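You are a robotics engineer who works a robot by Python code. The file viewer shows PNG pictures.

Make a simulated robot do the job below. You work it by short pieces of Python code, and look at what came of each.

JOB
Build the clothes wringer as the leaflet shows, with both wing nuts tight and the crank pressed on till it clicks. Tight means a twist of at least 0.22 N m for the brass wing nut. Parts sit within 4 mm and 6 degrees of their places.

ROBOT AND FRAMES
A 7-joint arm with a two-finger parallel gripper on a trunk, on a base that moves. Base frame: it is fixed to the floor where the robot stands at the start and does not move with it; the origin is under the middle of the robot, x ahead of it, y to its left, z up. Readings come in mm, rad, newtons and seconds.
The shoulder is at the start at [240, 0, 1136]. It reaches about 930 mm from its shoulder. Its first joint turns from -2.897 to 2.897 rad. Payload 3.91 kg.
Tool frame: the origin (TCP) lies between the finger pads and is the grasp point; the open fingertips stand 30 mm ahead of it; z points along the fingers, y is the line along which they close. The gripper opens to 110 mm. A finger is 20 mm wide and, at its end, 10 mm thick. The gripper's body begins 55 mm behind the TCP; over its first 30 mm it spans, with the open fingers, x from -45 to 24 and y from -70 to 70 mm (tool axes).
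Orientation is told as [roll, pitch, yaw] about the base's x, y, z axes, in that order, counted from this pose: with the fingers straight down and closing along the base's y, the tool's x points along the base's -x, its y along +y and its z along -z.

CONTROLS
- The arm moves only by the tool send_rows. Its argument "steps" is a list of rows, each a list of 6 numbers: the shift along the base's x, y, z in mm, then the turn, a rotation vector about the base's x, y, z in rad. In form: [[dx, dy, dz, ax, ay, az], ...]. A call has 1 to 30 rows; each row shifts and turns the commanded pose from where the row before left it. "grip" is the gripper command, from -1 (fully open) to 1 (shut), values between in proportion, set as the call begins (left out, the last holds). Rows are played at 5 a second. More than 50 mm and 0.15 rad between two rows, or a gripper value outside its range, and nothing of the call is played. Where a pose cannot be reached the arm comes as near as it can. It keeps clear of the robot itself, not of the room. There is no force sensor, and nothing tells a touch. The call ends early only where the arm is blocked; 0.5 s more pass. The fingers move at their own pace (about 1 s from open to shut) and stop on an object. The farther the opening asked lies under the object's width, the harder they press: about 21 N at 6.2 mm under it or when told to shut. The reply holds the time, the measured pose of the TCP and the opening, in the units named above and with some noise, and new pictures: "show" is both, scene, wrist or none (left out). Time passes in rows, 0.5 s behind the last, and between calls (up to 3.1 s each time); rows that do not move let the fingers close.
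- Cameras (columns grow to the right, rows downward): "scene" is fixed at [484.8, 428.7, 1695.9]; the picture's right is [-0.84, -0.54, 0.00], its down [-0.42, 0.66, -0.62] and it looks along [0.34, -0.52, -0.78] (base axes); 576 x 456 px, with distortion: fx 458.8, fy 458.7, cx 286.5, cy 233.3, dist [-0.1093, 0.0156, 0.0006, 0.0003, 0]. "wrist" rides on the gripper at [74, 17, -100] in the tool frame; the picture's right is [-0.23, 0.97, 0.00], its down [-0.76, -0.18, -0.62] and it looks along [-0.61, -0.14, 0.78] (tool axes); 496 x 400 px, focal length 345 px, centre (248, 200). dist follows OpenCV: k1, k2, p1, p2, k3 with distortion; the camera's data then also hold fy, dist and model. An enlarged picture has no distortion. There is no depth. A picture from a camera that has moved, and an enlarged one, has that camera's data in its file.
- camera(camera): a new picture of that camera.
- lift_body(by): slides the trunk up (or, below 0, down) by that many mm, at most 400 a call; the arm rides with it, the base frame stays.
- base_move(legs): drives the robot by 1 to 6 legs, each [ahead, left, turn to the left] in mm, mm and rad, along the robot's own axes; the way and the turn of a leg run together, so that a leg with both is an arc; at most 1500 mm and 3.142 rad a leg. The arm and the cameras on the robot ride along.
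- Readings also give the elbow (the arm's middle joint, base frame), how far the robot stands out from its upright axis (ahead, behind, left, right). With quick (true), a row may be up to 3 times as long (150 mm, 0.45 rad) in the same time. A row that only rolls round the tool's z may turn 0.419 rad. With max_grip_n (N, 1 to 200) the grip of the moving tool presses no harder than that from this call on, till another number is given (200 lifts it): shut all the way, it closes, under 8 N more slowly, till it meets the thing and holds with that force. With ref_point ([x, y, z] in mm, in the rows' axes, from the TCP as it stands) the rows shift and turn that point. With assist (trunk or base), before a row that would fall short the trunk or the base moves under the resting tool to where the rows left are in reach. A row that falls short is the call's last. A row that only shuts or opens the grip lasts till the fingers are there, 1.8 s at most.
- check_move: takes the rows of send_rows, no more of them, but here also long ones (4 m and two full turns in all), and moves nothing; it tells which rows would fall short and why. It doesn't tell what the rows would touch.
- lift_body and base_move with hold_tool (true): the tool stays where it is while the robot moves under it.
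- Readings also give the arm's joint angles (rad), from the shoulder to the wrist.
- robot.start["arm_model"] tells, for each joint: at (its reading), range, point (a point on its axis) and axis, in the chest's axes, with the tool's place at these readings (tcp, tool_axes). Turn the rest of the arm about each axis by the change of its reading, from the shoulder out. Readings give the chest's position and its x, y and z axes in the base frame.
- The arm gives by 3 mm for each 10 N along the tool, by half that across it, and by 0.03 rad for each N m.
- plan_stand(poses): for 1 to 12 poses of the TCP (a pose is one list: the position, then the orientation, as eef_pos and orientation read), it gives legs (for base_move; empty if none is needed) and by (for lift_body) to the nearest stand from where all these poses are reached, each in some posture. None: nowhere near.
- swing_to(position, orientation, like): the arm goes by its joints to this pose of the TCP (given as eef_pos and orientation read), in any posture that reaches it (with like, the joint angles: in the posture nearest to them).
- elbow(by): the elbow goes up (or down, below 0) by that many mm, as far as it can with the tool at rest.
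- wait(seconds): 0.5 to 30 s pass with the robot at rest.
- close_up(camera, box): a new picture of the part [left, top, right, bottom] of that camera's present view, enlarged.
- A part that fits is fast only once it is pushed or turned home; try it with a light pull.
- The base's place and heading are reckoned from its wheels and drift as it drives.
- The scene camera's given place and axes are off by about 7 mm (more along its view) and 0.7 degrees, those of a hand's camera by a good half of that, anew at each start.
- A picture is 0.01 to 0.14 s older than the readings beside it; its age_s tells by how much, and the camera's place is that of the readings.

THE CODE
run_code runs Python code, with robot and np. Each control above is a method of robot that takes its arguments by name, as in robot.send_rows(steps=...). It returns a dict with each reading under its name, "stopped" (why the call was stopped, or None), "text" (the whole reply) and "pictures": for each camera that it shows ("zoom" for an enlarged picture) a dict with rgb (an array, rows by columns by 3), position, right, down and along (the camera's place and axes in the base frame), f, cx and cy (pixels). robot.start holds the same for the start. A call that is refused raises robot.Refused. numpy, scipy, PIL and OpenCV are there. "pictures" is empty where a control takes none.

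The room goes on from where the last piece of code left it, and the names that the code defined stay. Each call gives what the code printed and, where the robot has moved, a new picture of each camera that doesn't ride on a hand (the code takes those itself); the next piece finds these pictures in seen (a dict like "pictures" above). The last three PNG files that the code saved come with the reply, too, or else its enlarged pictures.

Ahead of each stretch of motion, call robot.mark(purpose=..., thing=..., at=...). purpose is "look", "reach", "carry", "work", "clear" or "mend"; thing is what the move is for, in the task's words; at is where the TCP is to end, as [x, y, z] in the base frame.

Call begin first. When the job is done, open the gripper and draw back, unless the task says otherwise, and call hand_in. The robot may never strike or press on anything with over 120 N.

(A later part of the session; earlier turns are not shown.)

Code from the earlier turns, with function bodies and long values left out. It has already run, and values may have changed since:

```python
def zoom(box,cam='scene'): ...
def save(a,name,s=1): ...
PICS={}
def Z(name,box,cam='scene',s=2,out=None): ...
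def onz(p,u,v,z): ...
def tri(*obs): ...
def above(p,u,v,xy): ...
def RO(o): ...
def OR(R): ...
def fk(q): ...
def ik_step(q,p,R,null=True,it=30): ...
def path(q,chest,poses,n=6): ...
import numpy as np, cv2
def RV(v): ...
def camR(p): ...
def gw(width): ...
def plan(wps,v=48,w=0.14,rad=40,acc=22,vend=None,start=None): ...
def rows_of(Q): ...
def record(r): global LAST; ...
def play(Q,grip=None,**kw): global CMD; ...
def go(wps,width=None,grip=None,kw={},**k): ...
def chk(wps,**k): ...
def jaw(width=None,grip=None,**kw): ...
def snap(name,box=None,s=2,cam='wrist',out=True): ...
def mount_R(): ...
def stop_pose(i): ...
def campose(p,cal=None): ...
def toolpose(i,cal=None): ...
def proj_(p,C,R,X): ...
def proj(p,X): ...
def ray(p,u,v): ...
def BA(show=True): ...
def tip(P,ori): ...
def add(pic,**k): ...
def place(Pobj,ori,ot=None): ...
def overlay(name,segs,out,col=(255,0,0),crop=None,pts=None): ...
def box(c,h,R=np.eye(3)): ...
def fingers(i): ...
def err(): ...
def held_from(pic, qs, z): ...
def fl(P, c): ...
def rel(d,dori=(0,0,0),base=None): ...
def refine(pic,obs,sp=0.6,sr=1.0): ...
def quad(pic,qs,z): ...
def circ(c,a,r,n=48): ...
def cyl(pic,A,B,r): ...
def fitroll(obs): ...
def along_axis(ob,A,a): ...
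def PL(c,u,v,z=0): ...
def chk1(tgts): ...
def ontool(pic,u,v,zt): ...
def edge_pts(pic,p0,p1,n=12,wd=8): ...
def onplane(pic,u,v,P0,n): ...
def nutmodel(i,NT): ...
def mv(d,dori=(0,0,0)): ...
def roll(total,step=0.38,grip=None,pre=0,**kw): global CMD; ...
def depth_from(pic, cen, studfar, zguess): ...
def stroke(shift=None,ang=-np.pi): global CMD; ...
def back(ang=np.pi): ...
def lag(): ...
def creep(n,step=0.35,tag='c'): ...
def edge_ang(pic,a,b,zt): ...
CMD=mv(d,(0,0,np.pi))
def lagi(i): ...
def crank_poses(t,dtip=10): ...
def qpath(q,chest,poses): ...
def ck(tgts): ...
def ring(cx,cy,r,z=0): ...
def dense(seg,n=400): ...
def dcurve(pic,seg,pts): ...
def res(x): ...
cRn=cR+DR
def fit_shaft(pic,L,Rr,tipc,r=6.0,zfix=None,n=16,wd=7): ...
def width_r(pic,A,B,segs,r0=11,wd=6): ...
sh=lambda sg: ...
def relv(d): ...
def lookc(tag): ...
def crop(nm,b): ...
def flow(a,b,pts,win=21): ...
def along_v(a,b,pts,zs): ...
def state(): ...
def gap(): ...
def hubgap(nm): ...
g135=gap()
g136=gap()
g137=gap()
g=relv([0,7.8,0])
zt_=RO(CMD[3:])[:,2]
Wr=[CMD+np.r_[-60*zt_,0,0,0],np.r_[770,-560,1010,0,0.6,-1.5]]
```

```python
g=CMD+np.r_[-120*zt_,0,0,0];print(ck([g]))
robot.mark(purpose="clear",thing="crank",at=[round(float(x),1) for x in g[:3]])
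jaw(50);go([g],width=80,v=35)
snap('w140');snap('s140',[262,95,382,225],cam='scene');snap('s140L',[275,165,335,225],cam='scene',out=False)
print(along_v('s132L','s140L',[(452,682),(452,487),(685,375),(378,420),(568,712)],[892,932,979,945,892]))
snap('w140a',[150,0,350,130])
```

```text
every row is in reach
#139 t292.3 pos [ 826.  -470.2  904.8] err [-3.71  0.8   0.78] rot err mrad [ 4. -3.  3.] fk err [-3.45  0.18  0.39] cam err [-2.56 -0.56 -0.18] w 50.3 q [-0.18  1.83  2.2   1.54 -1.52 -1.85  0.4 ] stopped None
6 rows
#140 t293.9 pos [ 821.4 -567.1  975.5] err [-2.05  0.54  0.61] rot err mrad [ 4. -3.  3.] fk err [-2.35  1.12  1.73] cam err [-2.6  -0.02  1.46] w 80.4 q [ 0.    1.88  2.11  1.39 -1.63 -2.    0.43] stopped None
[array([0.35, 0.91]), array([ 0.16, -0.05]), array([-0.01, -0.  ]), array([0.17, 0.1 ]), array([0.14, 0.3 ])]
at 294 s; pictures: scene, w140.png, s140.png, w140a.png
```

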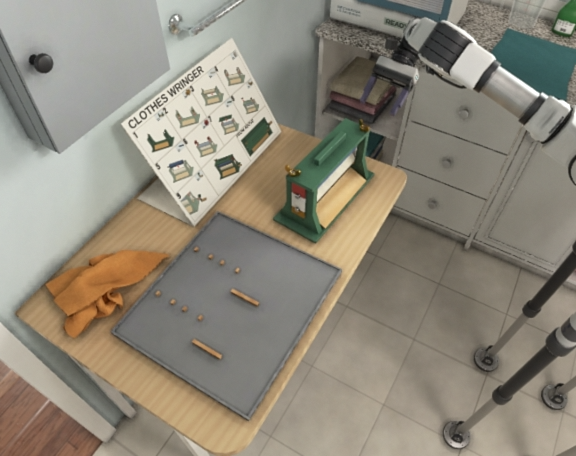

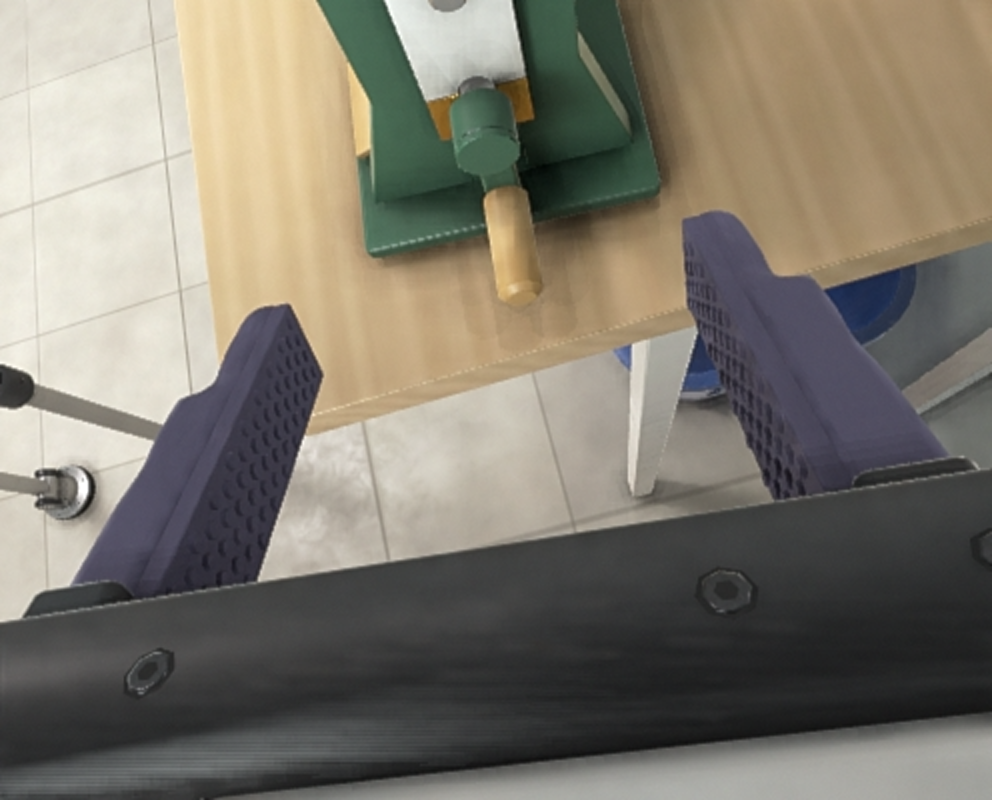

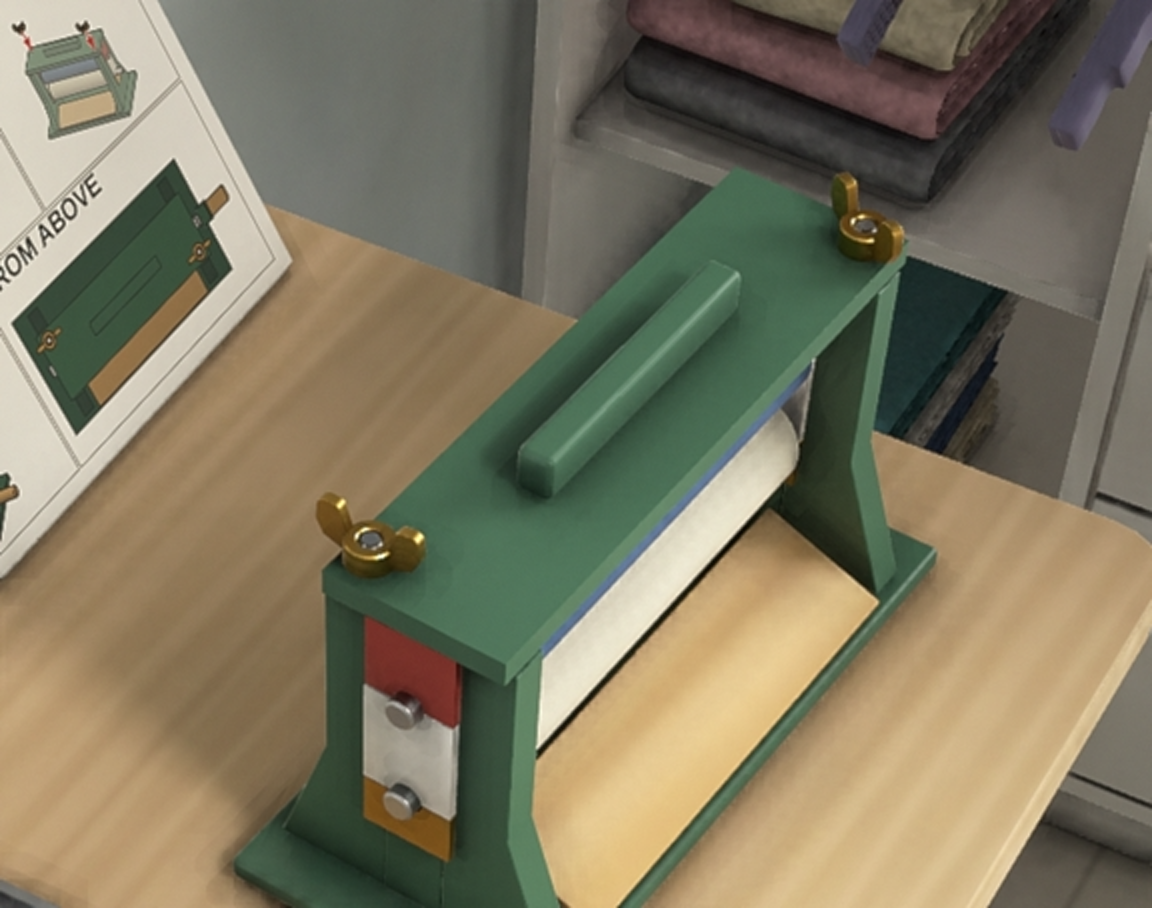

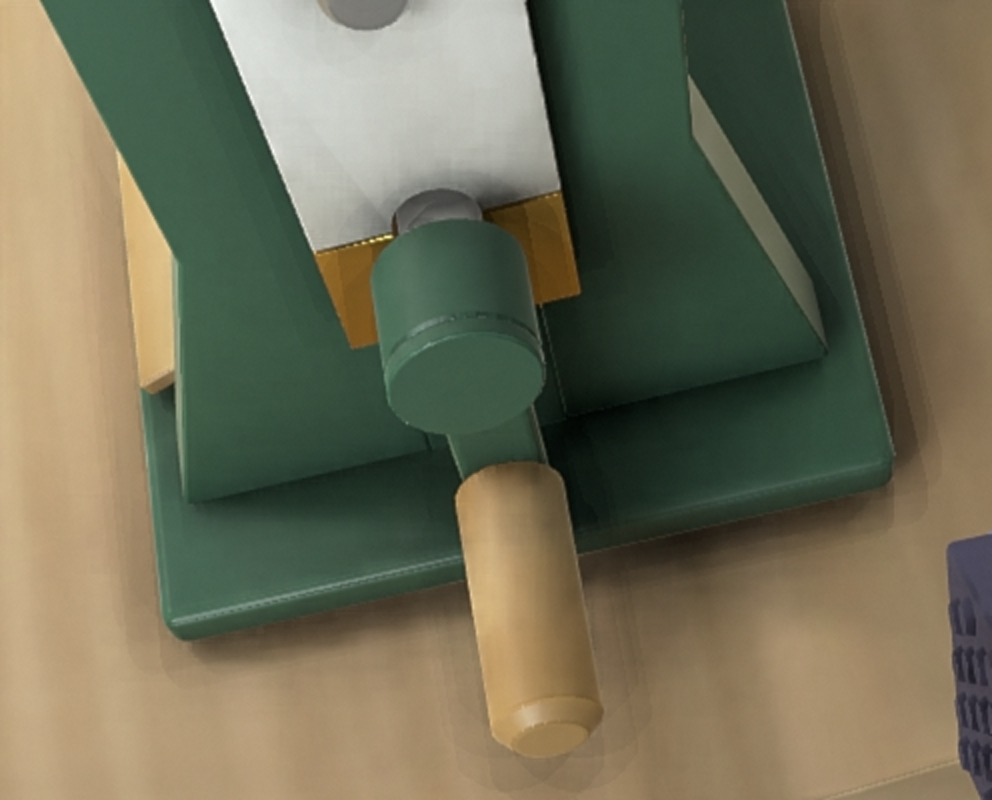

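```python
a_=fl(onz('w140a',466,383,891.3),cRn);b_=fl(onz('w140a',549,740,891.3-45.6),cRn);print(a_,b_,'crank angle deg',np.degrees((b_[0]-a_[0])/45.6))
print('frame/right nut vs after its tightening',along_v('s98','s140',[(930,553),(240,862),(845,185),(890,235)],[834,834,1000,1000]))
def crop2(nm,b): return cv2.resize(PICS[nm]['rgb'][b[1]:b[3],b[0]:b[2]],None,fx=5,fy=5,interpolation=cv2.INTER_CUBIC)
save(np.hstack([crop2('s98',[390,65,480,155]),crop2('s140',[390,65,480,155])]),'a.png',1)
snap('sEnd',cam='scene')
```

```text
[  0.02 -38.45 -77.47] [  -0.09  -72.17 -123.07] crank angle deg -0.1340755585615137
frame/right nut vs after its tightening [array([0.08, 0.69]), array([-209.37, -502.24]), array([-0.15,  0.25]), array([-0.1 ,  0.19])]
at 294 s; pictures: a.png, sEnd.png
```

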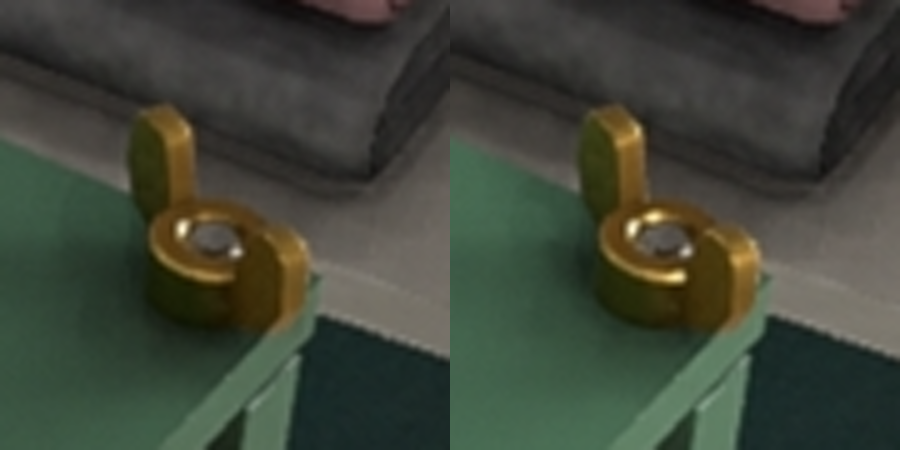

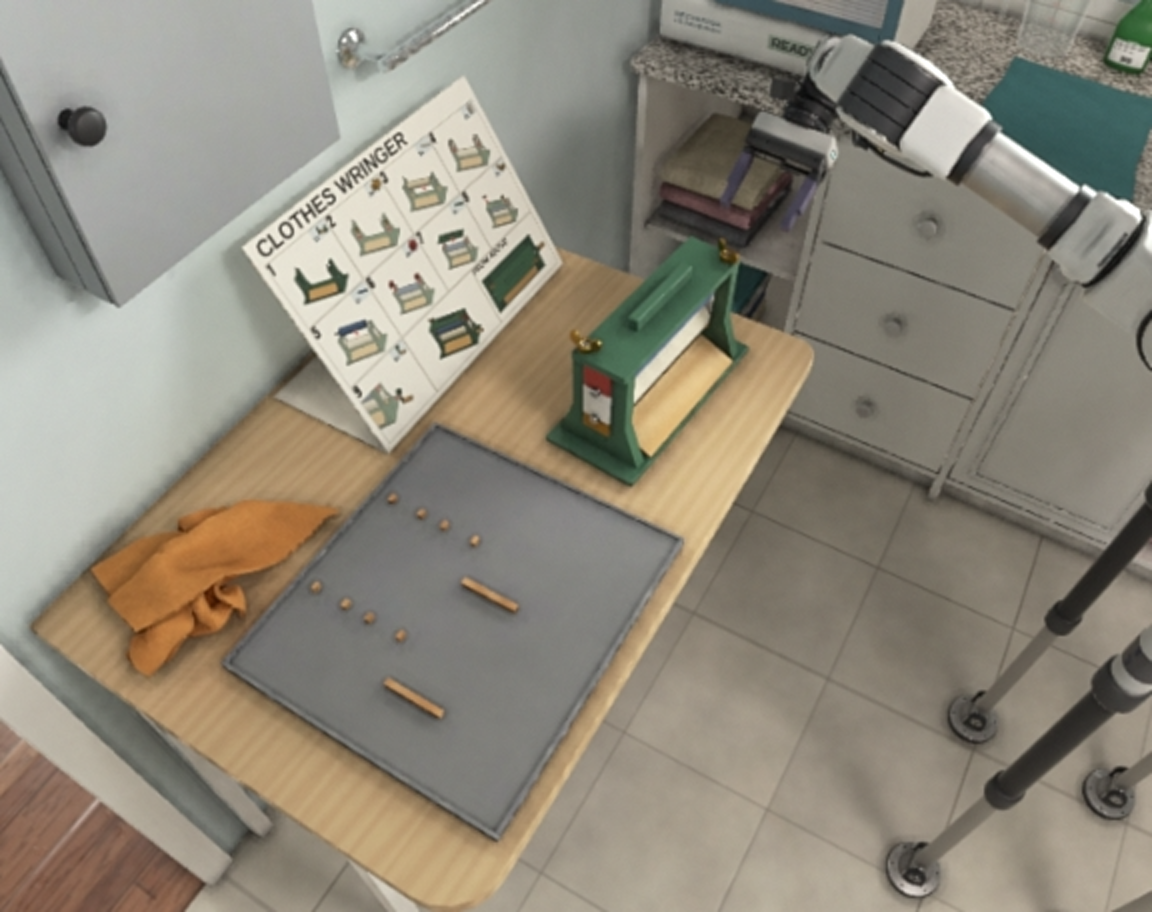

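Request:
hand_in()

```text
Handed in.
```

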